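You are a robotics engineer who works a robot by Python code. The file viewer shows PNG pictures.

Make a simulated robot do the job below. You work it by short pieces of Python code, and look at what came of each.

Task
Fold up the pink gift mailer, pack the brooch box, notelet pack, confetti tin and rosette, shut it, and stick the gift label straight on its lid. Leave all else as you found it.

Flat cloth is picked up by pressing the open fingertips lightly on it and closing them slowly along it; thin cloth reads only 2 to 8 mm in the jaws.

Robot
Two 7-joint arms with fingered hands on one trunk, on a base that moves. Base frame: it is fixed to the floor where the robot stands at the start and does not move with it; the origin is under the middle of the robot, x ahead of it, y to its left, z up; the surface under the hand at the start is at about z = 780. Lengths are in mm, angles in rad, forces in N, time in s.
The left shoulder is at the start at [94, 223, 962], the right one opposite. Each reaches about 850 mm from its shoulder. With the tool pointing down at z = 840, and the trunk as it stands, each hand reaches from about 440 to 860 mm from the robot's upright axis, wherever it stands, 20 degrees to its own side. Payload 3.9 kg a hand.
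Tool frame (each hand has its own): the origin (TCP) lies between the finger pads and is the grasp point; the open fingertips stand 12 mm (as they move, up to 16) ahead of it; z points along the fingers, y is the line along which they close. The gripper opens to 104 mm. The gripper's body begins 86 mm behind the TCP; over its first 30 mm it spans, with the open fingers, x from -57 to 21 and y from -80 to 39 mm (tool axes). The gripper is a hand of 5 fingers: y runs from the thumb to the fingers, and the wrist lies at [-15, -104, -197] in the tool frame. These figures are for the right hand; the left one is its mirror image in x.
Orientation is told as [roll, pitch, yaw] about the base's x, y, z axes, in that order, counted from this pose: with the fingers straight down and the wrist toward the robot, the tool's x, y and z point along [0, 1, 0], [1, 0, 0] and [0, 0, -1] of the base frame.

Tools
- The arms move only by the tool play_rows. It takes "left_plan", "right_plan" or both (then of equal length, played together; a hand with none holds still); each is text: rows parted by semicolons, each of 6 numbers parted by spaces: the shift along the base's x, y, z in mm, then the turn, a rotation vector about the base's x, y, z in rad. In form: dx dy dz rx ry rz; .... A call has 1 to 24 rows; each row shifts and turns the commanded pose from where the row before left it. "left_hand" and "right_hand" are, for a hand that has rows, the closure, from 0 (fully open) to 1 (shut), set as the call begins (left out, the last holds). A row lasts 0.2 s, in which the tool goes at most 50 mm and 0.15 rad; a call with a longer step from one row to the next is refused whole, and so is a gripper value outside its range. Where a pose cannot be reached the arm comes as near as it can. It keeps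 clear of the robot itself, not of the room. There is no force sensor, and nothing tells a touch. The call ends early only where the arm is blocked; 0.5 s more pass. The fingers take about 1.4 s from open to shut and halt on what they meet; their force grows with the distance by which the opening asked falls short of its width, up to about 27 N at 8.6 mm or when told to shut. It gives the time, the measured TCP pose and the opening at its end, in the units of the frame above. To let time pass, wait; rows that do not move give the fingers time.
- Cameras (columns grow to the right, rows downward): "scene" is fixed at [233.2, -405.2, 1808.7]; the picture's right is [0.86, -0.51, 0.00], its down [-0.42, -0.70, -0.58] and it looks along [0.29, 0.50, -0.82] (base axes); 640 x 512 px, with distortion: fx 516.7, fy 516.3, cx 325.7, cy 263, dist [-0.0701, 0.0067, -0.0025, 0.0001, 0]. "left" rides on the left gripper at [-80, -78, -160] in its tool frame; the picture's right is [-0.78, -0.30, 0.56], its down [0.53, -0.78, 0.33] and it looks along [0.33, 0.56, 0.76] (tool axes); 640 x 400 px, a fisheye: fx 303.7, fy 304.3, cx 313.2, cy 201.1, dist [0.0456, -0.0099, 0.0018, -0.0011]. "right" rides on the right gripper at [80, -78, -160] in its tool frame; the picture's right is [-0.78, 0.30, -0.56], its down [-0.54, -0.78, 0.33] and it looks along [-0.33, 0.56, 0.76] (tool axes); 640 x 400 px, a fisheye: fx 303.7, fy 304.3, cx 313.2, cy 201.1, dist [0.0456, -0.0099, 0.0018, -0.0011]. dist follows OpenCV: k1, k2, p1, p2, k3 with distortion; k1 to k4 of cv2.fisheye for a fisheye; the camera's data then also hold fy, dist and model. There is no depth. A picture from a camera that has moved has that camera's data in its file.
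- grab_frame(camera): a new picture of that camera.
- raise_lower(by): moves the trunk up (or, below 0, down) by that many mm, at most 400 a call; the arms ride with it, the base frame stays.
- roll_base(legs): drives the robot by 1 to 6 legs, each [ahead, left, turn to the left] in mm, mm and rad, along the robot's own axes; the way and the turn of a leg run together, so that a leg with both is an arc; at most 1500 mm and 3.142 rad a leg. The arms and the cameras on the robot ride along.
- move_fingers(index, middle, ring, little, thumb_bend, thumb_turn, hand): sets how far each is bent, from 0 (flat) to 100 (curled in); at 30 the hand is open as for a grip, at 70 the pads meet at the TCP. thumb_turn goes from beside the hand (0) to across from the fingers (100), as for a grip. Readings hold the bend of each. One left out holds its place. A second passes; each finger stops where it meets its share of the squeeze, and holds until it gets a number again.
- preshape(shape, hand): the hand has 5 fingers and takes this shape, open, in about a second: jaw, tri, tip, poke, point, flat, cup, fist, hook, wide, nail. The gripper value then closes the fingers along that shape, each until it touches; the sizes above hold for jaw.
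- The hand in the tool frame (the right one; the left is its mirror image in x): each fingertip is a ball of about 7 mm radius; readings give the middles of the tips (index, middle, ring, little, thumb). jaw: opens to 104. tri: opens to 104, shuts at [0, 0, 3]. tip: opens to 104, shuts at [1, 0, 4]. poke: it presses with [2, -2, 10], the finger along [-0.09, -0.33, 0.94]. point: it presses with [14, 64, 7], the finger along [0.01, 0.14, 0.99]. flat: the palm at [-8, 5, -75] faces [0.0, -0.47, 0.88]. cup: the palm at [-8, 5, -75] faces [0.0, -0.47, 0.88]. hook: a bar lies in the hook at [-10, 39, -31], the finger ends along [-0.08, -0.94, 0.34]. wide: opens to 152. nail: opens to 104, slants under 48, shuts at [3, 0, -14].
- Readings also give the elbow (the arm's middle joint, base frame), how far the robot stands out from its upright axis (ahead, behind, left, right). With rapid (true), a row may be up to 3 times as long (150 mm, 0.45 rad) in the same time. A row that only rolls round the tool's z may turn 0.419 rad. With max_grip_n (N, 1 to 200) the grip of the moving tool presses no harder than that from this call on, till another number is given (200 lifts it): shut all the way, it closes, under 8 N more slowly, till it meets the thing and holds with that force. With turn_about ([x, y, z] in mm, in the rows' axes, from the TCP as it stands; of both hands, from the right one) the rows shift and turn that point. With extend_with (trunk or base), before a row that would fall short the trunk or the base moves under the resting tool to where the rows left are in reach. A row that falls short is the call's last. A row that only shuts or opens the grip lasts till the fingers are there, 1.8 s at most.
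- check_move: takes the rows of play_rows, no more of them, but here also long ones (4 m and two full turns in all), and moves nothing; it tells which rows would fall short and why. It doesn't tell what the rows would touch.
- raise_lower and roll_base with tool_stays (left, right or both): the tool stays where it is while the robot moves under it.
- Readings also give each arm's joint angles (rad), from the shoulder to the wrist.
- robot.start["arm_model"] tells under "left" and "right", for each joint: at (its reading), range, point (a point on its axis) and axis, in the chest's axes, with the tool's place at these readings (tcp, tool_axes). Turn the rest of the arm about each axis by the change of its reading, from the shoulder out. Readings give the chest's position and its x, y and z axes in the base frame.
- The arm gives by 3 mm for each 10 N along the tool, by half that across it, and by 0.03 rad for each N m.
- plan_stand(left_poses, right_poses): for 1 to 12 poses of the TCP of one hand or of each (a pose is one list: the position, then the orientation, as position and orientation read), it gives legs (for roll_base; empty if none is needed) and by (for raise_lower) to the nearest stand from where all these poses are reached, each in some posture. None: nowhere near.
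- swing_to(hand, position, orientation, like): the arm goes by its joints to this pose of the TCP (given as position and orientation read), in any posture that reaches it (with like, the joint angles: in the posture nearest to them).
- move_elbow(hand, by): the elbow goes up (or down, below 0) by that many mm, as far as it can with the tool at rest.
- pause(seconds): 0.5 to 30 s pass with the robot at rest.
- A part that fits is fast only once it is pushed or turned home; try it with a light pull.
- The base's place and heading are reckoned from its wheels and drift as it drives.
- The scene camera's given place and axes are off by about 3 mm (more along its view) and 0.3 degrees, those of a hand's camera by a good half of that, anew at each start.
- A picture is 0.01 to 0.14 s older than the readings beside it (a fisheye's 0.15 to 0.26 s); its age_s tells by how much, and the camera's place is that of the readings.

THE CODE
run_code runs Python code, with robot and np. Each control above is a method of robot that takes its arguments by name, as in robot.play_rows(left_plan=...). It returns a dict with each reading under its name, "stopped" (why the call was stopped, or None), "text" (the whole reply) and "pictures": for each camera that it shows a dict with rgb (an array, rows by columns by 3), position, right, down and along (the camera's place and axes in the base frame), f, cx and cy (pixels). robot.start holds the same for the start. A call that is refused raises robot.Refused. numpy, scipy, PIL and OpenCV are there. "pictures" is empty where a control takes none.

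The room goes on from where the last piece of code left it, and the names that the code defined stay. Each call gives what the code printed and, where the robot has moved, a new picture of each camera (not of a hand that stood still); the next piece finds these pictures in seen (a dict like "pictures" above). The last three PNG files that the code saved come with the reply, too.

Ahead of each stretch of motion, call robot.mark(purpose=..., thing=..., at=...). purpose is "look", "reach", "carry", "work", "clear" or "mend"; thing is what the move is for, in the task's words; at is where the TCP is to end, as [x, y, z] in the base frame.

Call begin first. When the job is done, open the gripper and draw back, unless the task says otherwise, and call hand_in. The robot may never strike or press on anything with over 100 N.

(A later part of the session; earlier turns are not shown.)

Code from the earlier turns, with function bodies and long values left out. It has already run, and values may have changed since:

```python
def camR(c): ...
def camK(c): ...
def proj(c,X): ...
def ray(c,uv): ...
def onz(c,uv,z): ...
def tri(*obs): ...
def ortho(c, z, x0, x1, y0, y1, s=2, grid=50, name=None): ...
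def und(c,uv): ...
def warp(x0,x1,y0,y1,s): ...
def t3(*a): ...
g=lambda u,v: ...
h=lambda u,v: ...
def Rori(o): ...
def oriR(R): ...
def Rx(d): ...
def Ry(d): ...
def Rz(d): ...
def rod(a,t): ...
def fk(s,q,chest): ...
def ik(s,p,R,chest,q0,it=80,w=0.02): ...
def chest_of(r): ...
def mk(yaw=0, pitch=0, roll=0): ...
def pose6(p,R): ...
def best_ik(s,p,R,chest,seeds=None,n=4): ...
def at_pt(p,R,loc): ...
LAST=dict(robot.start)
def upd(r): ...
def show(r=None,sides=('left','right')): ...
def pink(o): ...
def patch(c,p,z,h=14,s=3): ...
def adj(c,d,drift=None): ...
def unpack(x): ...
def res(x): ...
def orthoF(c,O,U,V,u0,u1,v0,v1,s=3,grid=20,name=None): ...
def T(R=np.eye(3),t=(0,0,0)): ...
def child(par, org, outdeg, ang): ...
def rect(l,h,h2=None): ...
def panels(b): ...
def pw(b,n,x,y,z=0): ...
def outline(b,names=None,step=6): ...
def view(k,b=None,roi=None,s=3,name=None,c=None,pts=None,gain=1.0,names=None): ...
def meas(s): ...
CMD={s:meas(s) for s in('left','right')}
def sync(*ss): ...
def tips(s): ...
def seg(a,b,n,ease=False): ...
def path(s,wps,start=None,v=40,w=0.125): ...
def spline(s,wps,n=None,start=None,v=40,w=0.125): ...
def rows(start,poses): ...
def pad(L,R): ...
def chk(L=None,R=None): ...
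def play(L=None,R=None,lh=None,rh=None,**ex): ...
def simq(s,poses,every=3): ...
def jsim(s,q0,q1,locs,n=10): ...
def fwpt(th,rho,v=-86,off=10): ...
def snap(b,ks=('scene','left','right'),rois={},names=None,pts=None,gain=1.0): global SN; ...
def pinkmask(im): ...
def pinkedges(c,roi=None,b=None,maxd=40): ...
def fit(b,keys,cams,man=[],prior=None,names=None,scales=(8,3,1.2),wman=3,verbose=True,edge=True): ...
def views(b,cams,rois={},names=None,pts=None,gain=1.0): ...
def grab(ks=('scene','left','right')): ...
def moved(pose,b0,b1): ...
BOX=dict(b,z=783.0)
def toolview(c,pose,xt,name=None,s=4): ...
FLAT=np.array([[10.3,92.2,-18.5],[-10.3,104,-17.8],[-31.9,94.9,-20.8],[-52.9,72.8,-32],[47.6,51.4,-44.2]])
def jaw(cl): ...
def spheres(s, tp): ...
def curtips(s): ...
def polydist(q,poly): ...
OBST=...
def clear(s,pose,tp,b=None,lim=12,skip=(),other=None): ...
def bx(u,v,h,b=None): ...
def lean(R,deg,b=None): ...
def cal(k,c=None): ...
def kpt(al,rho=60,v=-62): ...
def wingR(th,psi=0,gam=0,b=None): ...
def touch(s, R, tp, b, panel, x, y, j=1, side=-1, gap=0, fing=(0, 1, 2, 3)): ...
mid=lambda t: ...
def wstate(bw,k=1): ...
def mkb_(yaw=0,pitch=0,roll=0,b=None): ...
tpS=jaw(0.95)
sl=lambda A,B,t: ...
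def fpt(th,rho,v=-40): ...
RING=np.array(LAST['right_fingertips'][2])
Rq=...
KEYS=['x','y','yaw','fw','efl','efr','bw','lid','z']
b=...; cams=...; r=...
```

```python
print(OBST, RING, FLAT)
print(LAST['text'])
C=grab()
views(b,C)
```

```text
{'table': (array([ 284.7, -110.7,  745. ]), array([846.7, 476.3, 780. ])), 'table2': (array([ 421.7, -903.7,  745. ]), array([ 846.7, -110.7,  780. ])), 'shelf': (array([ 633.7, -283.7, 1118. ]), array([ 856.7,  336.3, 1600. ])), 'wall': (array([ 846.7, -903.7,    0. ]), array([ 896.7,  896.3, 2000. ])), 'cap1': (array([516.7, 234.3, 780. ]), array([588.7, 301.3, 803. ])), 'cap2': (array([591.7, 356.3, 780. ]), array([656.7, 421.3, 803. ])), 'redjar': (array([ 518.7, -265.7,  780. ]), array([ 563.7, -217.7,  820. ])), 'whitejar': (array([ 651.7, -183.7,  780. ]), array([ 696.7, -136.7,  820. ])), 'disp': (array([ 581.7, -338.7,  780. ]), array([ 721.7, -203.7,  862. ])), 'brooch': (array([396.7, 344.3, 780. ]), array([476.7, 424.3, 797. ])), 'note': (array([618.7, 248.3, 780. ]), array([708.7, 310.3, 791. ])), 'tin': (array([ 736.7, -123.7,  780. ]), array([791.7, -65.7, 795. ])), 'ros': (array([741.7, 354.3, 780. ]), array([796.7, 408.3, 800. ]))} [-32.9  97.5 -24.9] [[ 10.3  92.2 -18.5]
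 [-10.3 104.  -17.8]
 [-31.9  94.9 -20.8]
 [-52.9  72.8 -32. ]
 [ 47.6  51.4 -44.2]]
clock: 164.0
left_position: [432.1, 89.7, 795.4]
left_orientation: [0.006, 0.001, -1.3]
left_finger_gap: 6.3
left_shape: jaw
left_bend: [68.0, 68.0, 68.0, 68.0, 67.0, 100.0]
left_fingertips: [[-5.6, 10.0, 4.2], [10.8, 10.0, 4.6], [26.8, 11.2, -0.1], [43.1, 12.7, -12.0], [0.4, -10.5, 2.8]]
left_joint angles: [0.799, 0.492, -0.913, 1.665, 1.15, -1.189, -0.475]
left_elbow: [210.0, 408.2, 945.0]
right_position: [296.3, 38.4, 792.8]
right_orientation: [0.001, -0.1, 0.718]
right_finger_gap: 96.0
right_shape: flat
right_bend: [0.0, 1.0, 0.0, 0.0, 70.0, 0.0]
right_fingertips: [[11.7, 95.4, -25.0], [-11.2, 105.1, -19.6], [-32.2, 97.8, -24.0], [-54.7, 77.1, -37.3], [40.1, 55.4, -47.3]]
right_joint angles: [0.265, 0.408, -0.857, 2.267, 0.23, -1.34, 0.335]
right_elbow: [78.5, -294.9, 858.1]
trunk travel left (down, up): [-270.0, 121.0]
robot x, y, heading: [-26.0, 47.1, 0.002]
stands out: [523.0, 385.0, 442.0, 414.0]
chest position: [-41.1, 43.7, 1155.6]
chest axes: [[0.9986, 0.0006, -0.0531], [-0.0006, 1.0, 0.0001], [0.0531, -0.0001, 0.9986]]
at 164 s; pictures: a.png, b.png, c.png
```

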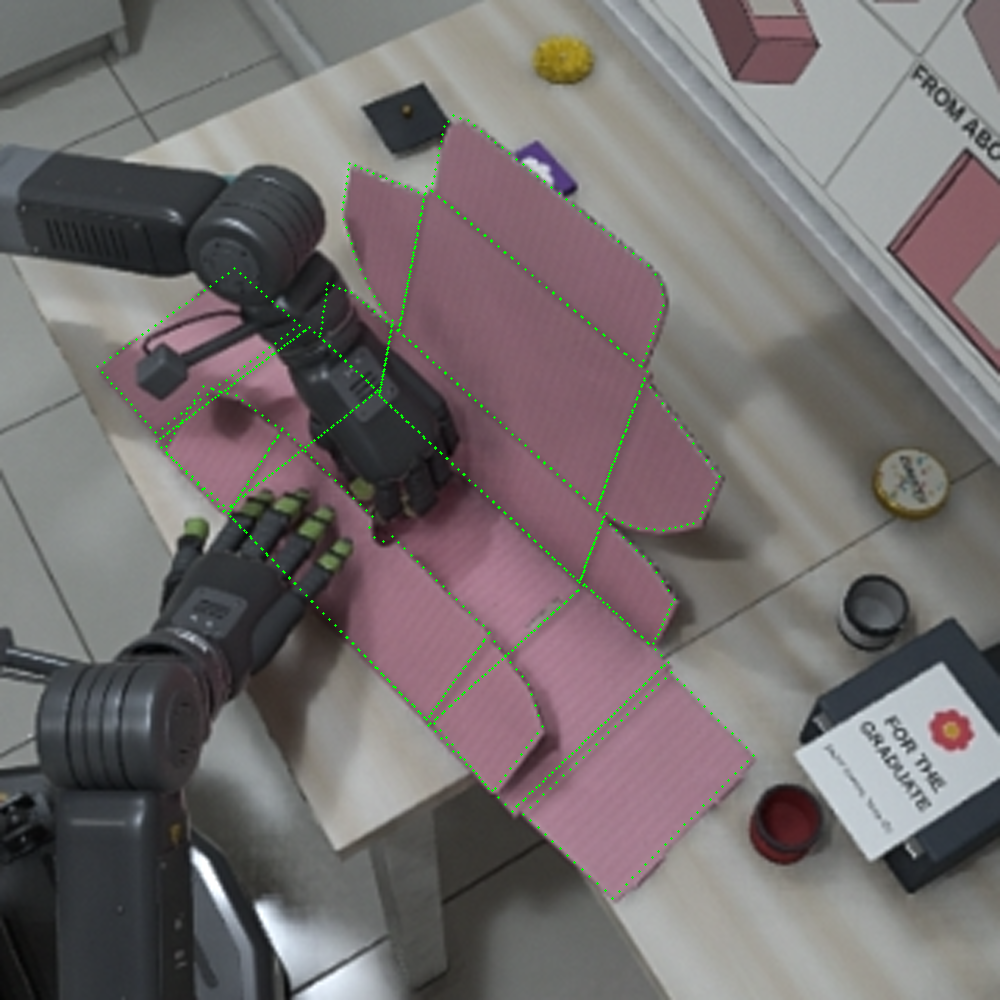

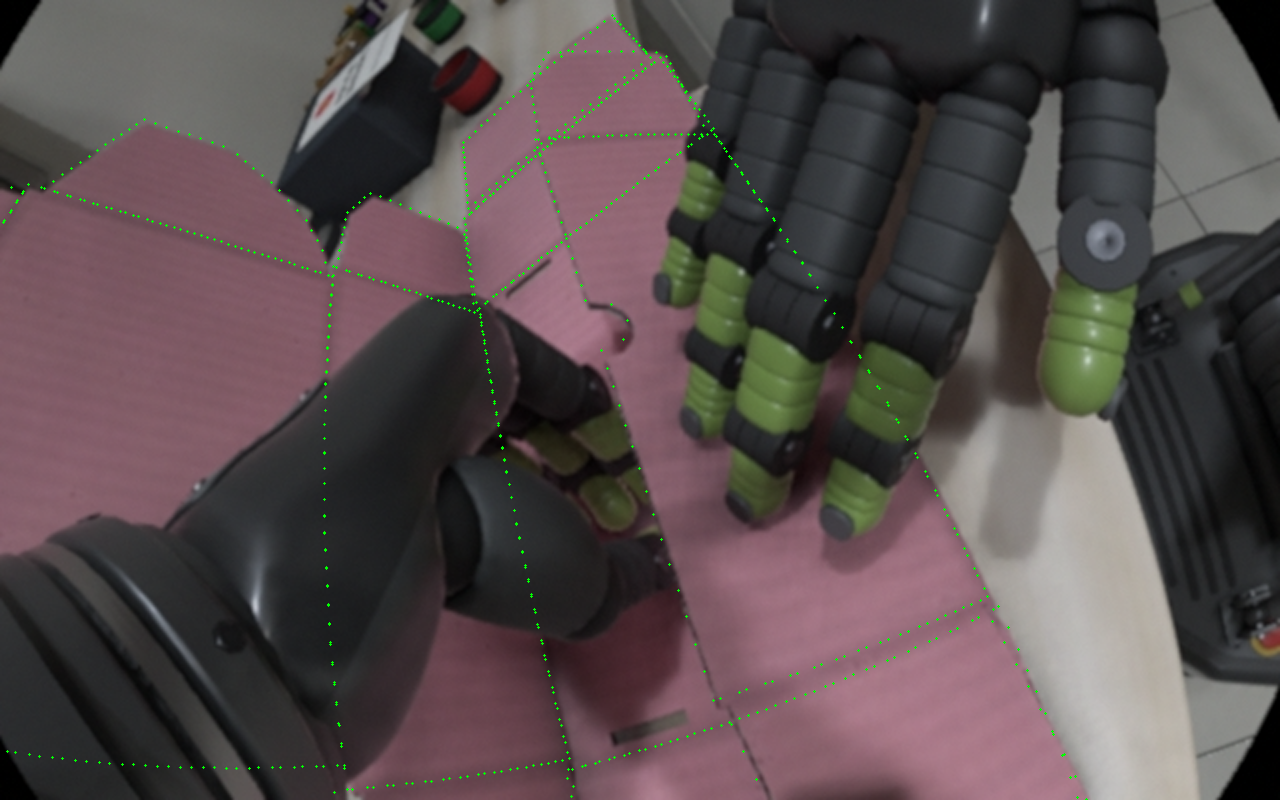

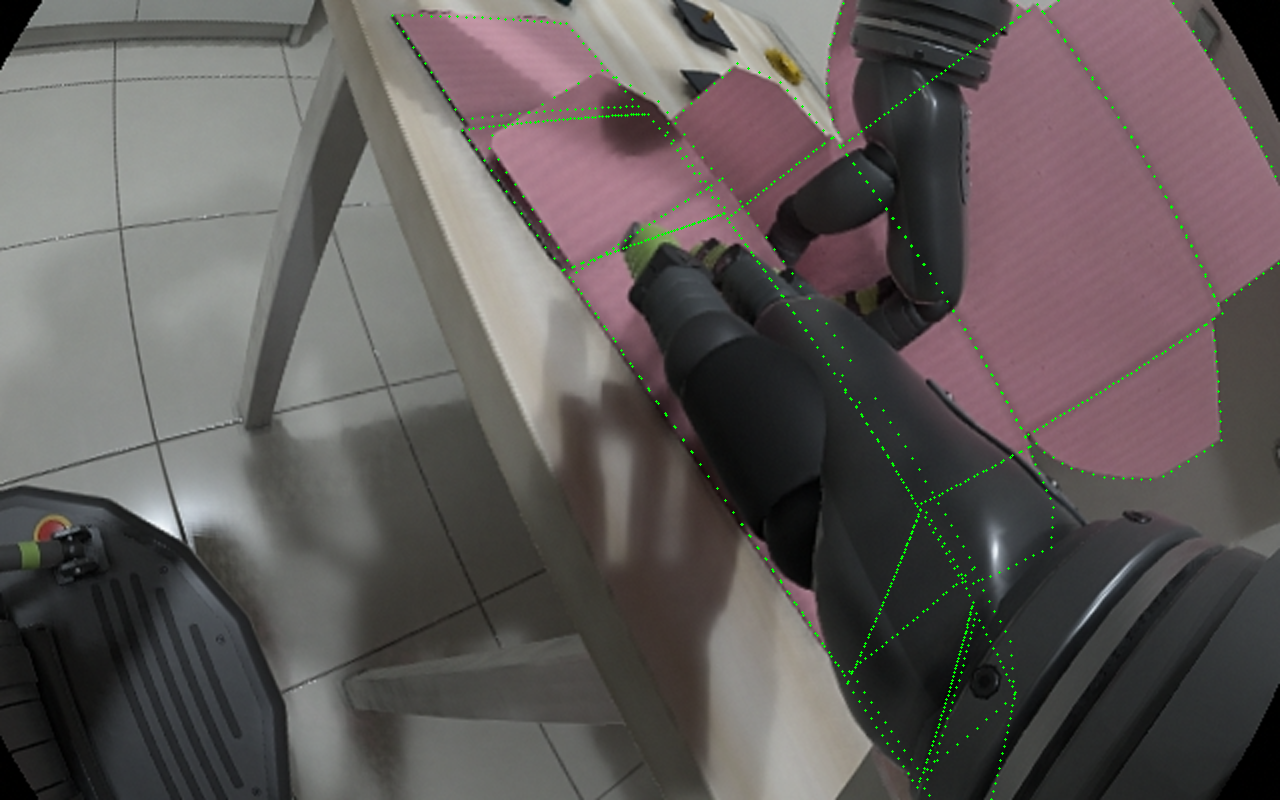

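```python
BOX.update({k:float(b[k]) for k in ('x','y','yaw')}); BOX.update(fw=77,lid=0,bw=76.8)
robot.mark(purpose='work',thing='front wall of the pink gift mailer',at=[296,38,793])
upd(robot.pause(seconds=25))
Rr=mk(41,4)
wp=[(at_pt(fpt(th,60,-42),Rr,RING),Rr) for th in (131,122,112,102,93,85,78,71)]
wp.append((wp[-1][0]+[-14,-8,14],Rr))
for p,R in wp[::2]: print(p.round(0),clear('right',(p,R),FLAT,BOX,skip=('fw',)))
robot.mark(purpose='clear',thing='front wall of the pink gift mailer',at=[float(v) for v in wp[-1][0]])
chk(R=wp)
r=play(R=wp)
C=grab()
b=fit(dict(BOX),['x','y','yaw','fw','bw','lid','efl','efr'],C)
views(b,C)
```

```text
[287.  41. 803.] 
[269.  37. 810.] 
[249.  32. 811.] 
[234.  29. 807.] 
[214.  19. 818.] 
right hand would fall short: row 9 (row 9: joint 4 at its end (1 is at the shoulder); short by 8.0 mm and 0.0 rad; the last pose is in reach with the trunk moved by 50.0 mm; with extend_with the robot looks for a place from which the rows are in reach)
right fingertips at the last pose, as now bent (base frame): [[277.0, 89.0, 851.0], [300.0, 78.0, 846.0], [307.0, 57.0, 849.0], [306.0, 25.0, 861.0], [227.0, 83.0, 870.0]]
left at [430.7  89.4 794.8] err [ 2.6 -1.9  6.3] [ 0.3 -0.2 -0.1] gap 4.9 q [0.801, 0.494, -0.913, 1.667, 1.148, -1.192, -0.473]
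right at [219.9  23.  814. ] err [ 6.3  4.  -4.3] [ 0.3  0.1 -0.2] gap 96.0 q [0.138, 0.459, -0.925, 2.51, 0.101, -1.491, 0.405]
{'x': 422.2, 'y': 41.1, 'yaw': 14.3, 'fw': 83.9, 'bw': 71.0, 'lid': 6.6, 'efl': 9.6, 'efr': -3.6} n {'scene': 338, 'left': 399, 'right': 383} med 0.98
at 191 s; pictures: scene, right, a.png, b.png, c.png
```

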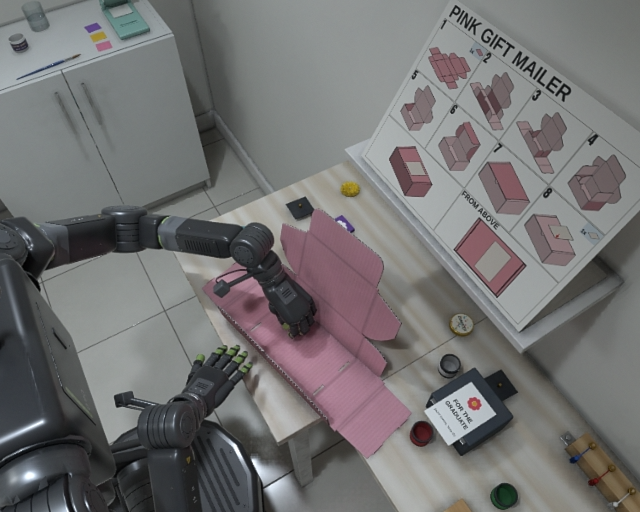

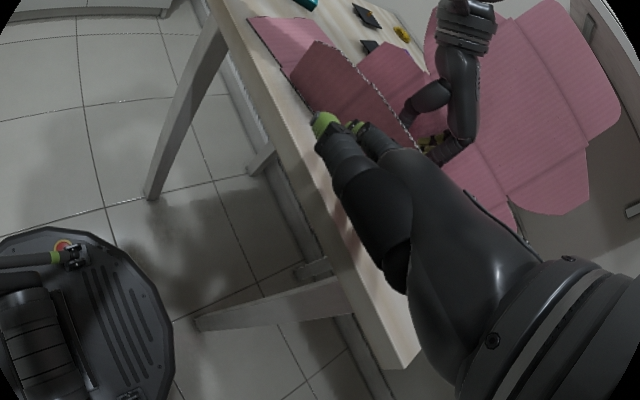

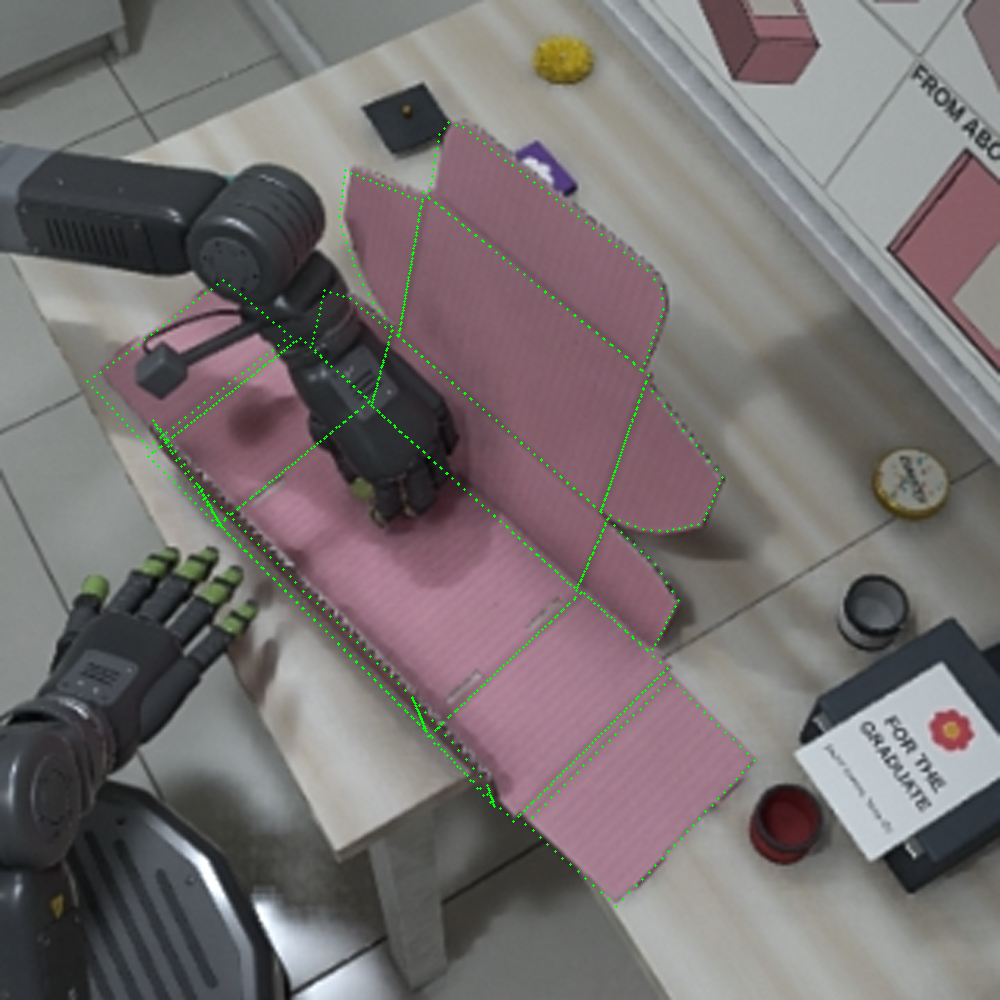

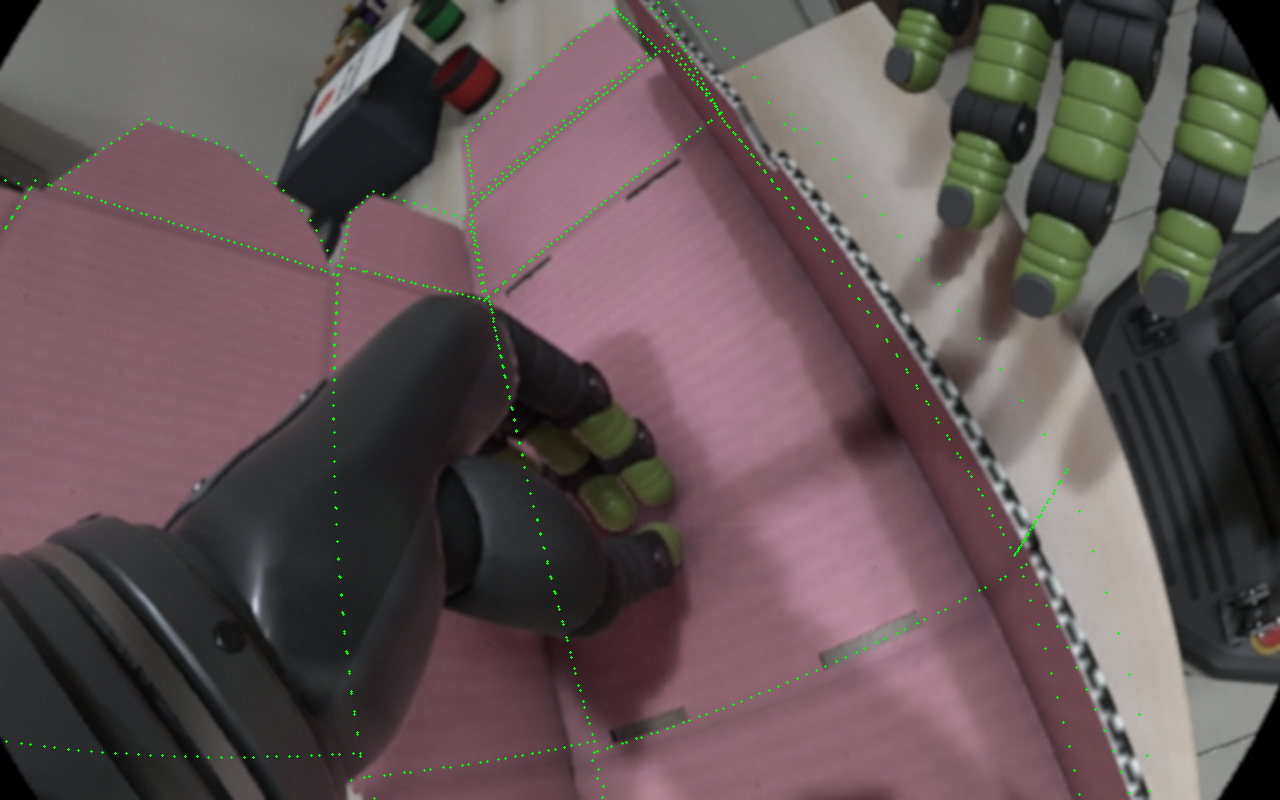

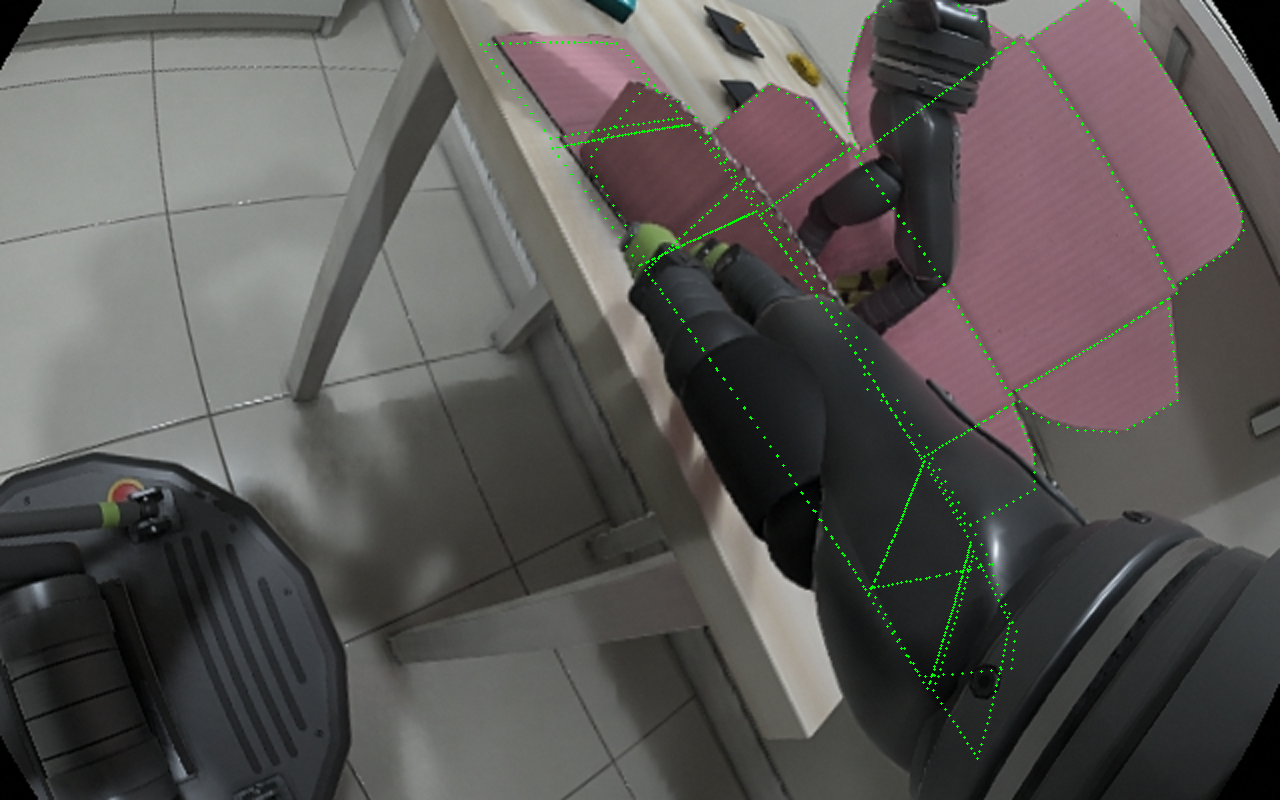

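```python
sync('right')
b=fit(dict(BOX,fw=87),['fw'],C)
b=fit(b,['x','y','yaw','fw','bw','lid','efl','efr'],C,scales=(1.5,1))
views(b,C)
```

```text
{'fw': 85.4} n {'scene': 340, 'left': 485, 'right': 432} med 0.79
{'x': 430.3, 'y': 43.9, 'yaw': 13.5, 'fw': 85.1, 'bw': 75.5, 'lid': 2.4, 'efl': 0.1, 'efr': -0.3} n {'scene': 338, 'left': 499, 'right': 396} med 0.68
at 191 s; pictures: a.png, b.png, c.png
```

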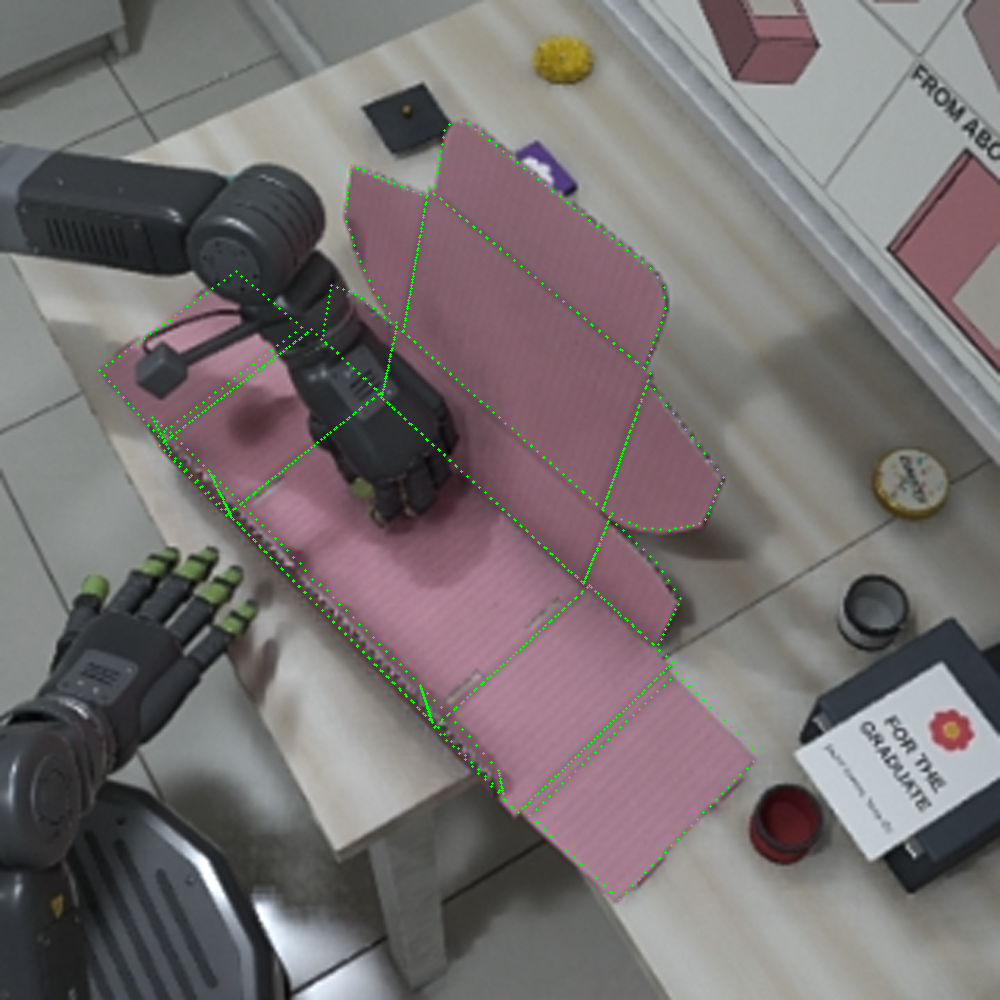

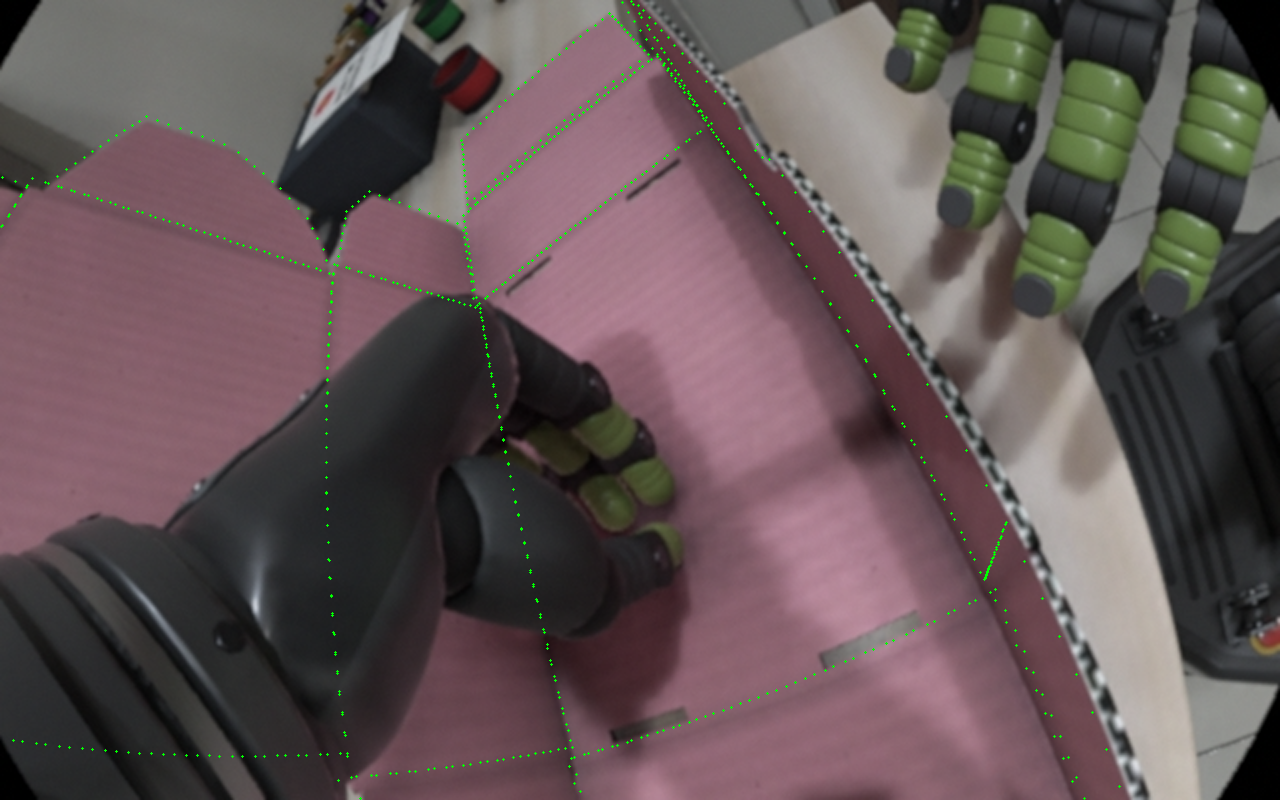

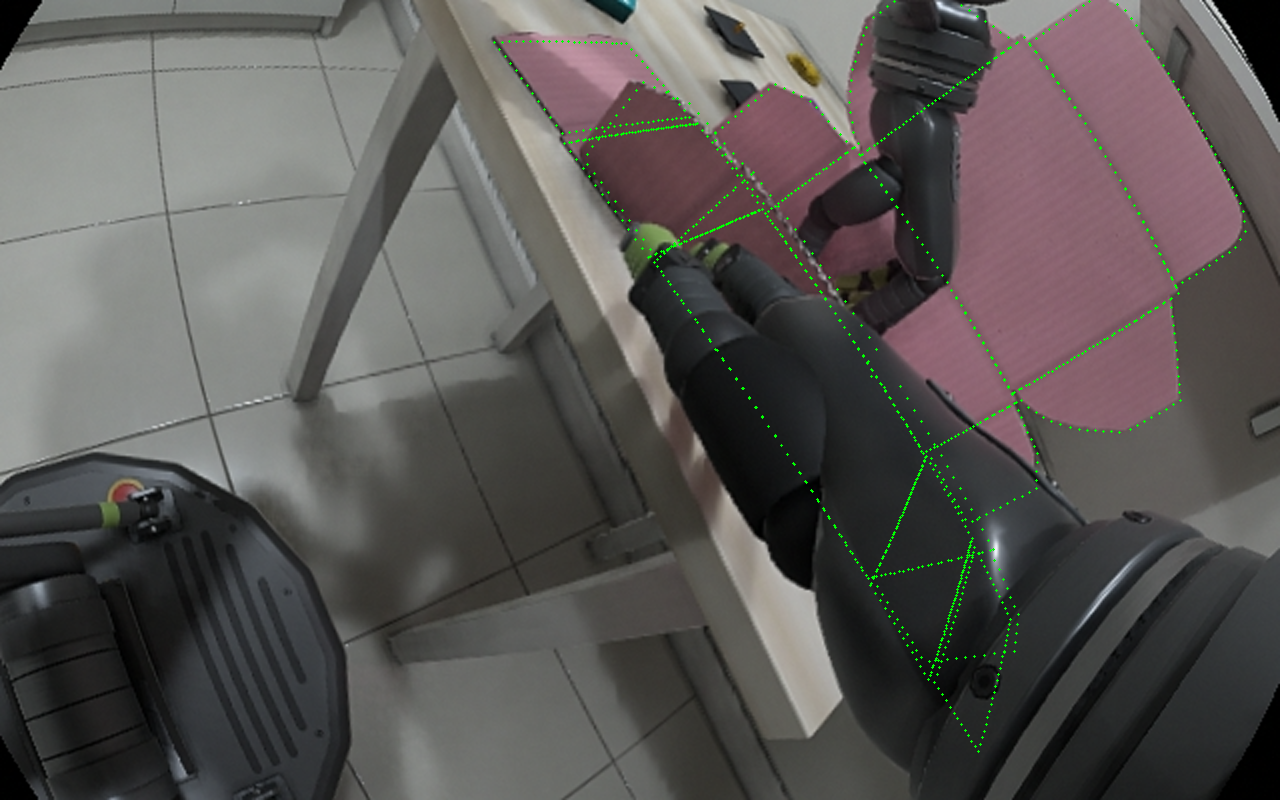

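```python
BOX.update(x=429.5,y=45.3,yaw=13.3,fw=86,bw=76.5,lid=1)
SG={'ebl':1,'ebr':-1,'efl':-1,'efr':1}
def ear_pt(n,ph,r,h,off=8.5,b=None):
    b=dict(b or BOX); b[n]=ph
    return pw(b,n,r,-SG[n]*h,-off)
def loc(s,t):
    t=np.array(t,float).copy()
    if s=='left': t[...,0]*=-1
    return t
def tobox(p,b=None):
    b=b or BOX; return (np.array(p,float)-[b['x'],b['y'],b['z']])@Rz(b['yaw'])
tp=jaw(.3); print(tp)
OT=(meas('left'),tpS)
def ebr_pose(ph,r=56,h=32,off=8.5):
    psi=np.interp(ph,[0,60,150],[5,15,32]); pit=np.interp(ph,[0,60,100,150],[8,4,6,14])
    R=mk(BOX['yaw']+psi,pit,8)
    return at_pt(ear_pt('ebr',ph,r,h,off),R,tp[0]),R
for ph in (-10,0,15,30,60,90,120,140,150):
    P=ebr_pose(ph); print(ph,P[0].round(0),tobox(P[0]+P[1]@tp[0]).round(0),clear('right',P,tp,dict(BOX,ebr=max(ph,0)),other=OT))
```

```text
[[  6.   43.4   3.3]
 [-11.   43.4   4. ]
 [-27.7  44.4   0. ]
 [-42.7  42.9 -16.9]
 [  0.  -44.4   2.3]]
-10 [ 520. -105.  806.] [  97. -158.   27.] ebr:i 1,iT 8,m 10,mT 10; sr:tT 7; table:tT 11; table2:tT 9
0 [ 512. -110.  808.] [  87. -160.   29.] ebr:i -7,iT -1,mT 2,m 3; sr:tT 9; table2:tT 12
15 [ 499. -115.  812.] [  73. -161.   33.] ebr:i -6,iT -2,mT 6,m 7
30 [ 485. -116.  816.] [  59. -157.   36.] ebr:i -4,iT -2,mT 10,m 11
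60 [ 461. -108.  823.] [  36. -140.   41.] ebr:i -3,iT -2
90 [446. -88. 825.] [  25. -113.   44.] ebr:i -2,iT -2; efr:t 4,tT 10
120 [446. -62. 821.] [ 28. -84.  43.] ebr:i -3,iT -2,m 4,mT 7; efr:t 10
140 [454. -44. 817.] [ 38. -67.  41.] ebr:m -3,i -2,iT -1,mT 1
150 [460. -37. 814.] [ 45. -60.  39.] base:tT 10; bw:r 10,lT 10,l 10,rT 10; ebr:m -6,r -3,rT -3,mT -3; sr:tT 10
at 191 s; pictures: none, as the robot has not moved
```

```python
tp=jaw(.4)
def ebr_pose(ph,r=56,h=34,off=8.5):
    psi=np.interp(ph,[0,60,150],[5,14,28]); pit=np.interp(ph,[0,60,100,150],[0,0,3,14])
    R=mk(BOX['yaw']+psi,pit,8)
    return at_pt(ear_pt('ebr',ph,r,h,off),R,tp[0]),R
for ph in (-12,0,15,30,60,90,120,135,145):
    P=ebr_pose(ph); print(ph,P[0].round(0),tobox(P[0]+P[1]@tp[0]).round(0),clear('right',P,tp,dict(BOX,ebr=max(ph,0)),other=OT))
P0_=ebr_pose(-12); dv=Rz(BOX['yaw'])@np.array([0,1.,0]); du=Rz(BOX['yaw'])@np.array([1.,0,0]); up=np.array([0,0,1.])
A=spline('right',[(bx(-150,-70,95),mk(32,2,2)),(bx(-60,-165,105),mk(24,0,5)),(P0_[0]-dv*30+up*30-du*14,P0_[1]),(P0_[0]-dv*22+up*4,P0_[1]),P0_])
for P in A: print(P[0].round(0),clear('right',P,tp,BOX,other=OT))
S=[ebr_pose(ph) for ph in np.r_[0:136:15,145]]
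chk(R=A+S); simq('right',A+S,4)
```

```text
-12 [ 528. -103.  813.] [  99. -157.   28.] ebr:iT 10,i 10; wr:i 4,palm 8
0 [ 517. -109.  816.] [  88. -160.   31.] ebr:iT -2,i 0,mT 2,m 4
15 [ 504. -114.  820.] [  73. -161.   35.] ebr:iT -2,i 0,mT 6,m 8
30 [ 491. -115.  823.] [  59. -157.   38.] ebr:iT -2,i 0,mT 10
60 [ 466. -105.  828.] [  36. -140.   43.] ebr:iT -2,i -1
90 [451. -84. 830.] [  25. -113.   46.] ebr:i -3,iT -2,m 12
120 [449. -57. 826.] [ 28. -84.  45.] ebr:i -4,iT -1,m 3,mT 8
135 [454. -44. 822.] [ 35. -71.  44.] ebr:i -3,m -2,iT -2,mT 4
145 [459. -35. 819.] [ 41. -63.  42.] ebr:m -5,i -3,iT -1,mT 0
[241.  -2. 840.] 
[265. -27. 862.] 
[292. -51. 876.] 
[321. -75. 881.] 
[ 353. -102.  885.] 
[ 388. -123.  887.] 
[ 424. -131.  886.] 
[ 465. -133.  876.] 
[ 503. -135.  858.] 
[ 528. -133.  831.] ebr:iT 8,i 8
[ 528. -103.  813.] ebr:iT 10,i 10; wr:i 4,palm 8
right hand would fall short: row 1, 2 (row 1: joint 4 at its end (1 is at the shoulder); short by 39.0 mm and 0.052 rad; another posture of the arm reaches the last pose; with extend_with the robot looks for a place from which the rows are in reach)
right fingertips at the last pose, as now bent (base frame): [[522.0, 25.0, 864.0], [545.0, 16.0, 858.0], [553.0, -7.0, 858.0], [550.0, -40.0, 862.0], [472.0, 17.0, 881.0]]
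0 [ 0.22  0.45 -0.79  2.49  0.26 -1.57  0.39] 13.2 0.9 elb [  61. -309.  859.] wr [ 174.  -82. 1025.]
1 [ 0.3   0.48 -0.67  2.49  0.42 -1.63  0.41] 13.2 1.2 elb [  84. -321.  870.] wr [ 199. -105. 1049.]
2 [ 0.34  0.53 -0.57  2.49  0.53 -1.65  0.43] 4.0 0.4 elb [  95. -337.  883.] wr [ 214. -128. 1067.]
3 [ 0.36  0.58 -0.47  2.44  0.62 -1.63  0.41] 0.0 0.0 elb [  99. -351.  893.] wr [ 238. -152. 1074.]
7 [ 0.58  0.54 -0.38  1.92  0.75 -1.49  0.25] 0.0 0.0 elb [ 157. -342.  918.] wr [ 381. -206. 1070.]
11 [ 0.61  0.42 -0.45  1.64  0.64 -1.31  0.21] 0.0 0.0 elb [ 174. -304.  907.] wr [ 432. -182. 1009.]
15 [ 0.54  0.5  -0.43  1.82  0.76 -1.36  0.14] 0.0 0.0 elb [ 149. -328.  904.] wr [ 393. -191. 1022.]
19 [ 0.47  0.47 -0.47  1.89  0.77 -1.23  0.04] 0.0 0.0 elb [ 133. -319.  889.] wr [ 369. -166. 1004.]
21 [ 0.45  0.44 -0.48  1.84  0.8  -1.11 -0.06] 0.0 0.0 elb [ 130. -309.  883.] wr [ 373. -159.  984.]
at 191 s; pictures: scene
```

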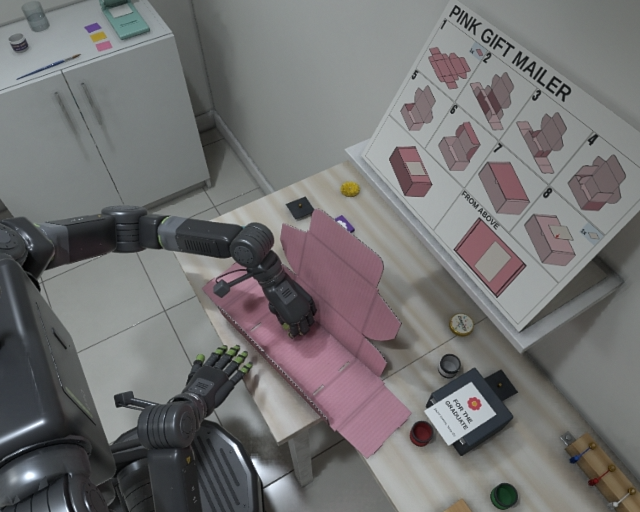

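```python
def ebr_pose(ph,r=56,h=34,off=8.5):
    psi=np.interp(ph,[0,60,150],[5,14,28]); pit=np.interp(ph,[0,60,100,150],[3,0,3,14])
    R=mk(BOX['yaw']+psi,pit,8)
    return at_pt(ear_pt('ebr',ph,r,h,off),R,tp[0]),R
P0_=ebr_pose(-8)
A=spline('right',[([262,-8,826],mk(37,1,1)),([312,-70,874],mk(30,0,3)),(bx(-55,-165,105),mk(24,1,5)),(P0_[0]-dv*30+up*30-du*14,P0_[1]),(P0_[0]-dv*22+up*4,P0_[1]),P0_])
for P in A: print(P[0].round(0),clear('right',P,tp,BOX,other=OT))
res=robot.check_move(right_plan=rows(CMD['right'],A))['text']; print(res[:300])
if 'fall short' not in res:
    robot.mark(purpose='reach',thing='back right corner ear of the mailer',at=[float(v) for v in P0_[0]])
    upd(robot.preshape(shape='jaw',hand='right'))
    r=play(R=A,rh=0.4,max_grip_n=200)
    C=grab(); views(BOX,C)
    print(tobox(tips('right')).round(0))
```

```text
[252.   1. 822.] 
[276. -24. 837.] 
[295. -52. 862.] 
[319. -76. 876.] fw:rT 10; efr:rT 11
[ 351. -100.  882.] fw:iT 12
[ 387. -120.  886.] 
[ 423. -129.  887.] 
[ 463. -134.  877.] 
[ 500. -137.  857.] 
[ 525. -135.  830.] ebr:iT 7,i 8
[ 524. -105.  812.] ebr:i 5,iT 6,mT 9,m 11; wr:i 10
every row is in reach
right fingertips at the last pose, as now bent (base frame): [[611.0, -69.0, 842.0], [628.0, -86.0, 833.0], [627.0, -110.0, 835.0], [614.0, -139.0, 844.0], [565.0, -58.0, 866.0]]
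left at [432.6  89.6 795. ] err [ 4.5 -1.7  6.5] [ 0.  -0.2 -0.1] gap 5.5 q [0.801, 0.492, -0.911, 1.667, 1.152, -1.19, -0.473]
right at [ 522.3 -108.7  809.5] err [-1.9 -3.7 -2.8] [-0.2 -0.2  0.1] gap 62.7 q [0.581, 0.424, -0.443, 1.658, 0.618, -1.239, 0.206]
[[  93. -162.   26.]
 [  95. -178.   23.]
 [  95. -195.   26.]
 [  99. -210.   36.]
 [  16. -173.   22.]]
at 196 s; pictures: scene, right, a.png, b.png, c.png
```

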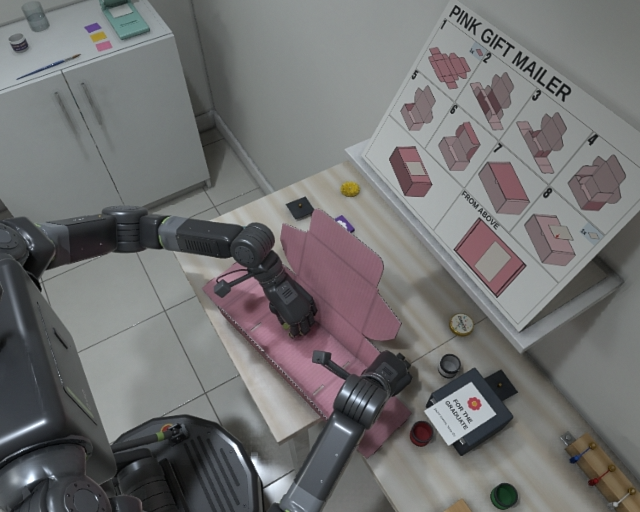

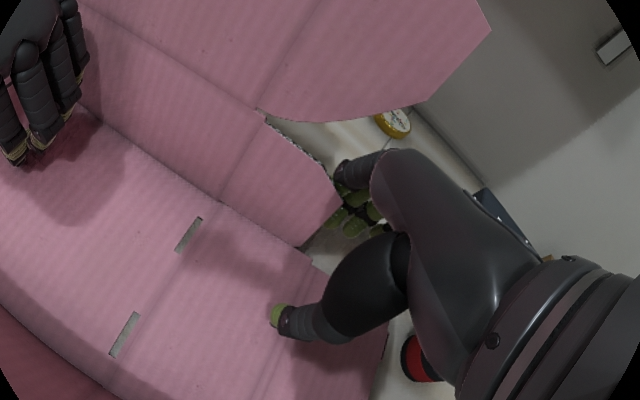

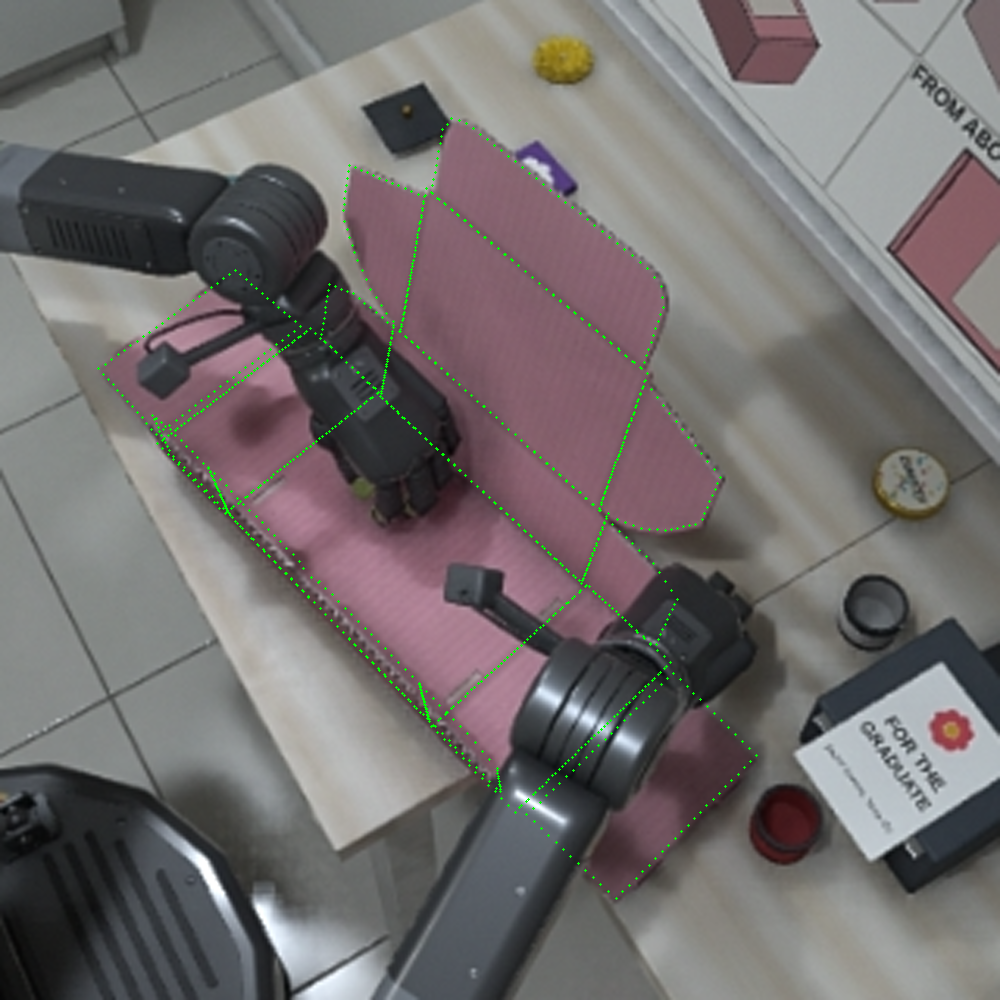

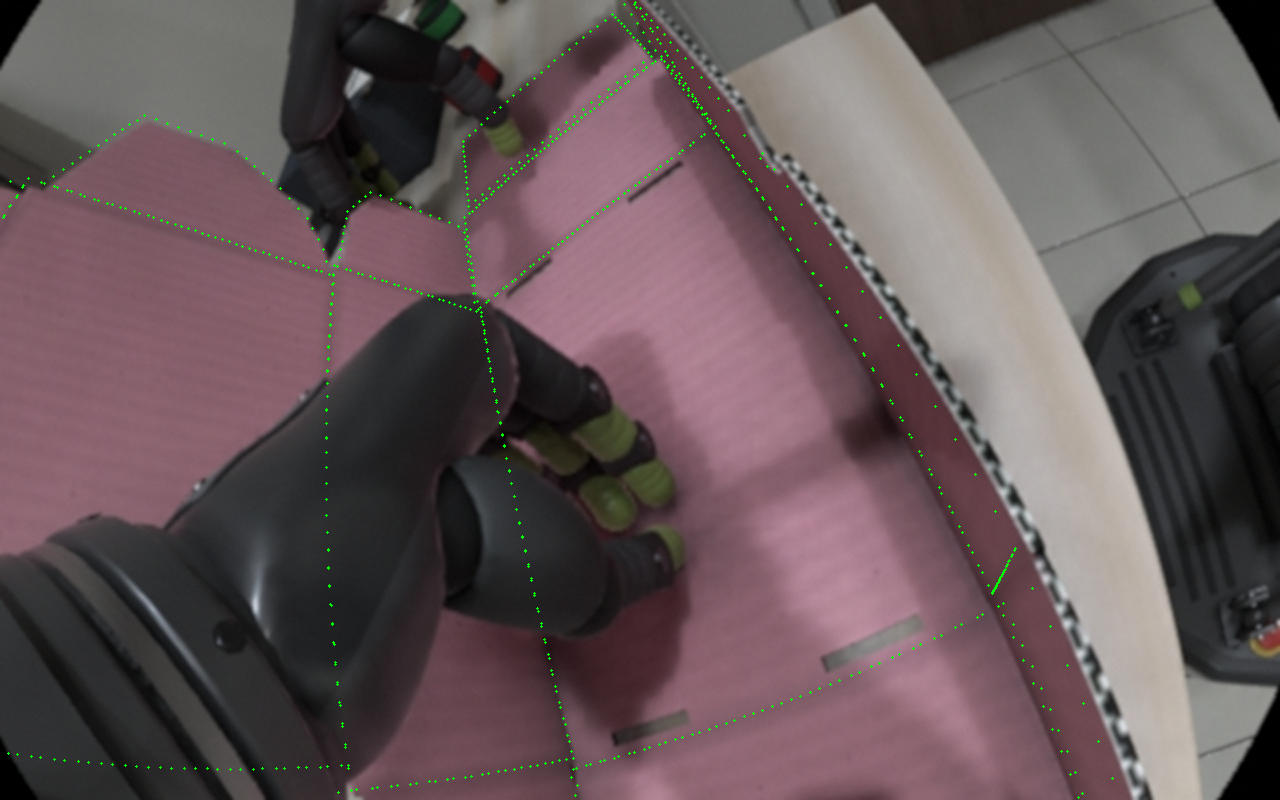

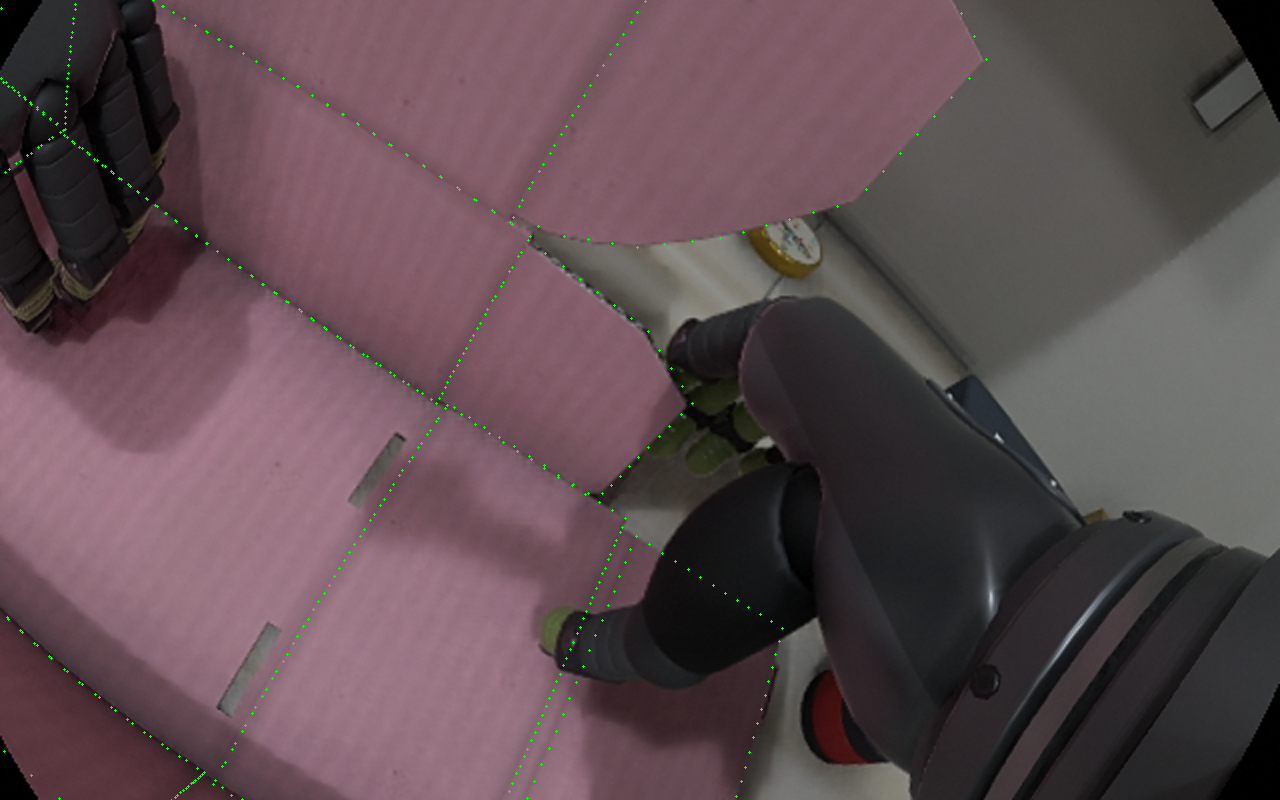

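```python
sync('right')
S=[ebr_pose(ph,r=55) for ph in np.r_[2:140:13,143]]
robot.mark(purpose='work',thing='back right corner ear of the mailer',at=[float(v) for v in S[-1][0]])
r=play(R=S)
C=grab(); print(tobox(tips('right')).round(0))
b=fit(dict(BOX,ebr=145,bw=70),['bw','lid'],C)
views(b,C)
```

```text
left at [432.7  90.5 794.8] err [ 4.6 -0.8  6.3] [ 0.4 -0.3 -0.1] gap 4.8 q [0.801, 0.494, -0.913, 1.665, 1.15, -1.192, -0.475]
right at [460.6 -34.8 821.1] err [2.1 2.9 1.9] [-0.2  0.3 -0.3] gap 62.3 q [0.463, 0.442, -0.49, 1.855, 0.789, -1.124, -0.024]
[[  44.  -64.   43.]
 [  51.  -78.   41.]
 [  57.  -93.   43.]
 [  65. -108.   53.]
 [ -23. -100.   28.]]
{'bw': 66.6, 'lid': -0.4} n {'scene': 370, 'left': 389, 'right': 675} med 1.14
at 199 s; pictures: scene, right, a.png, b.png, c.png
```

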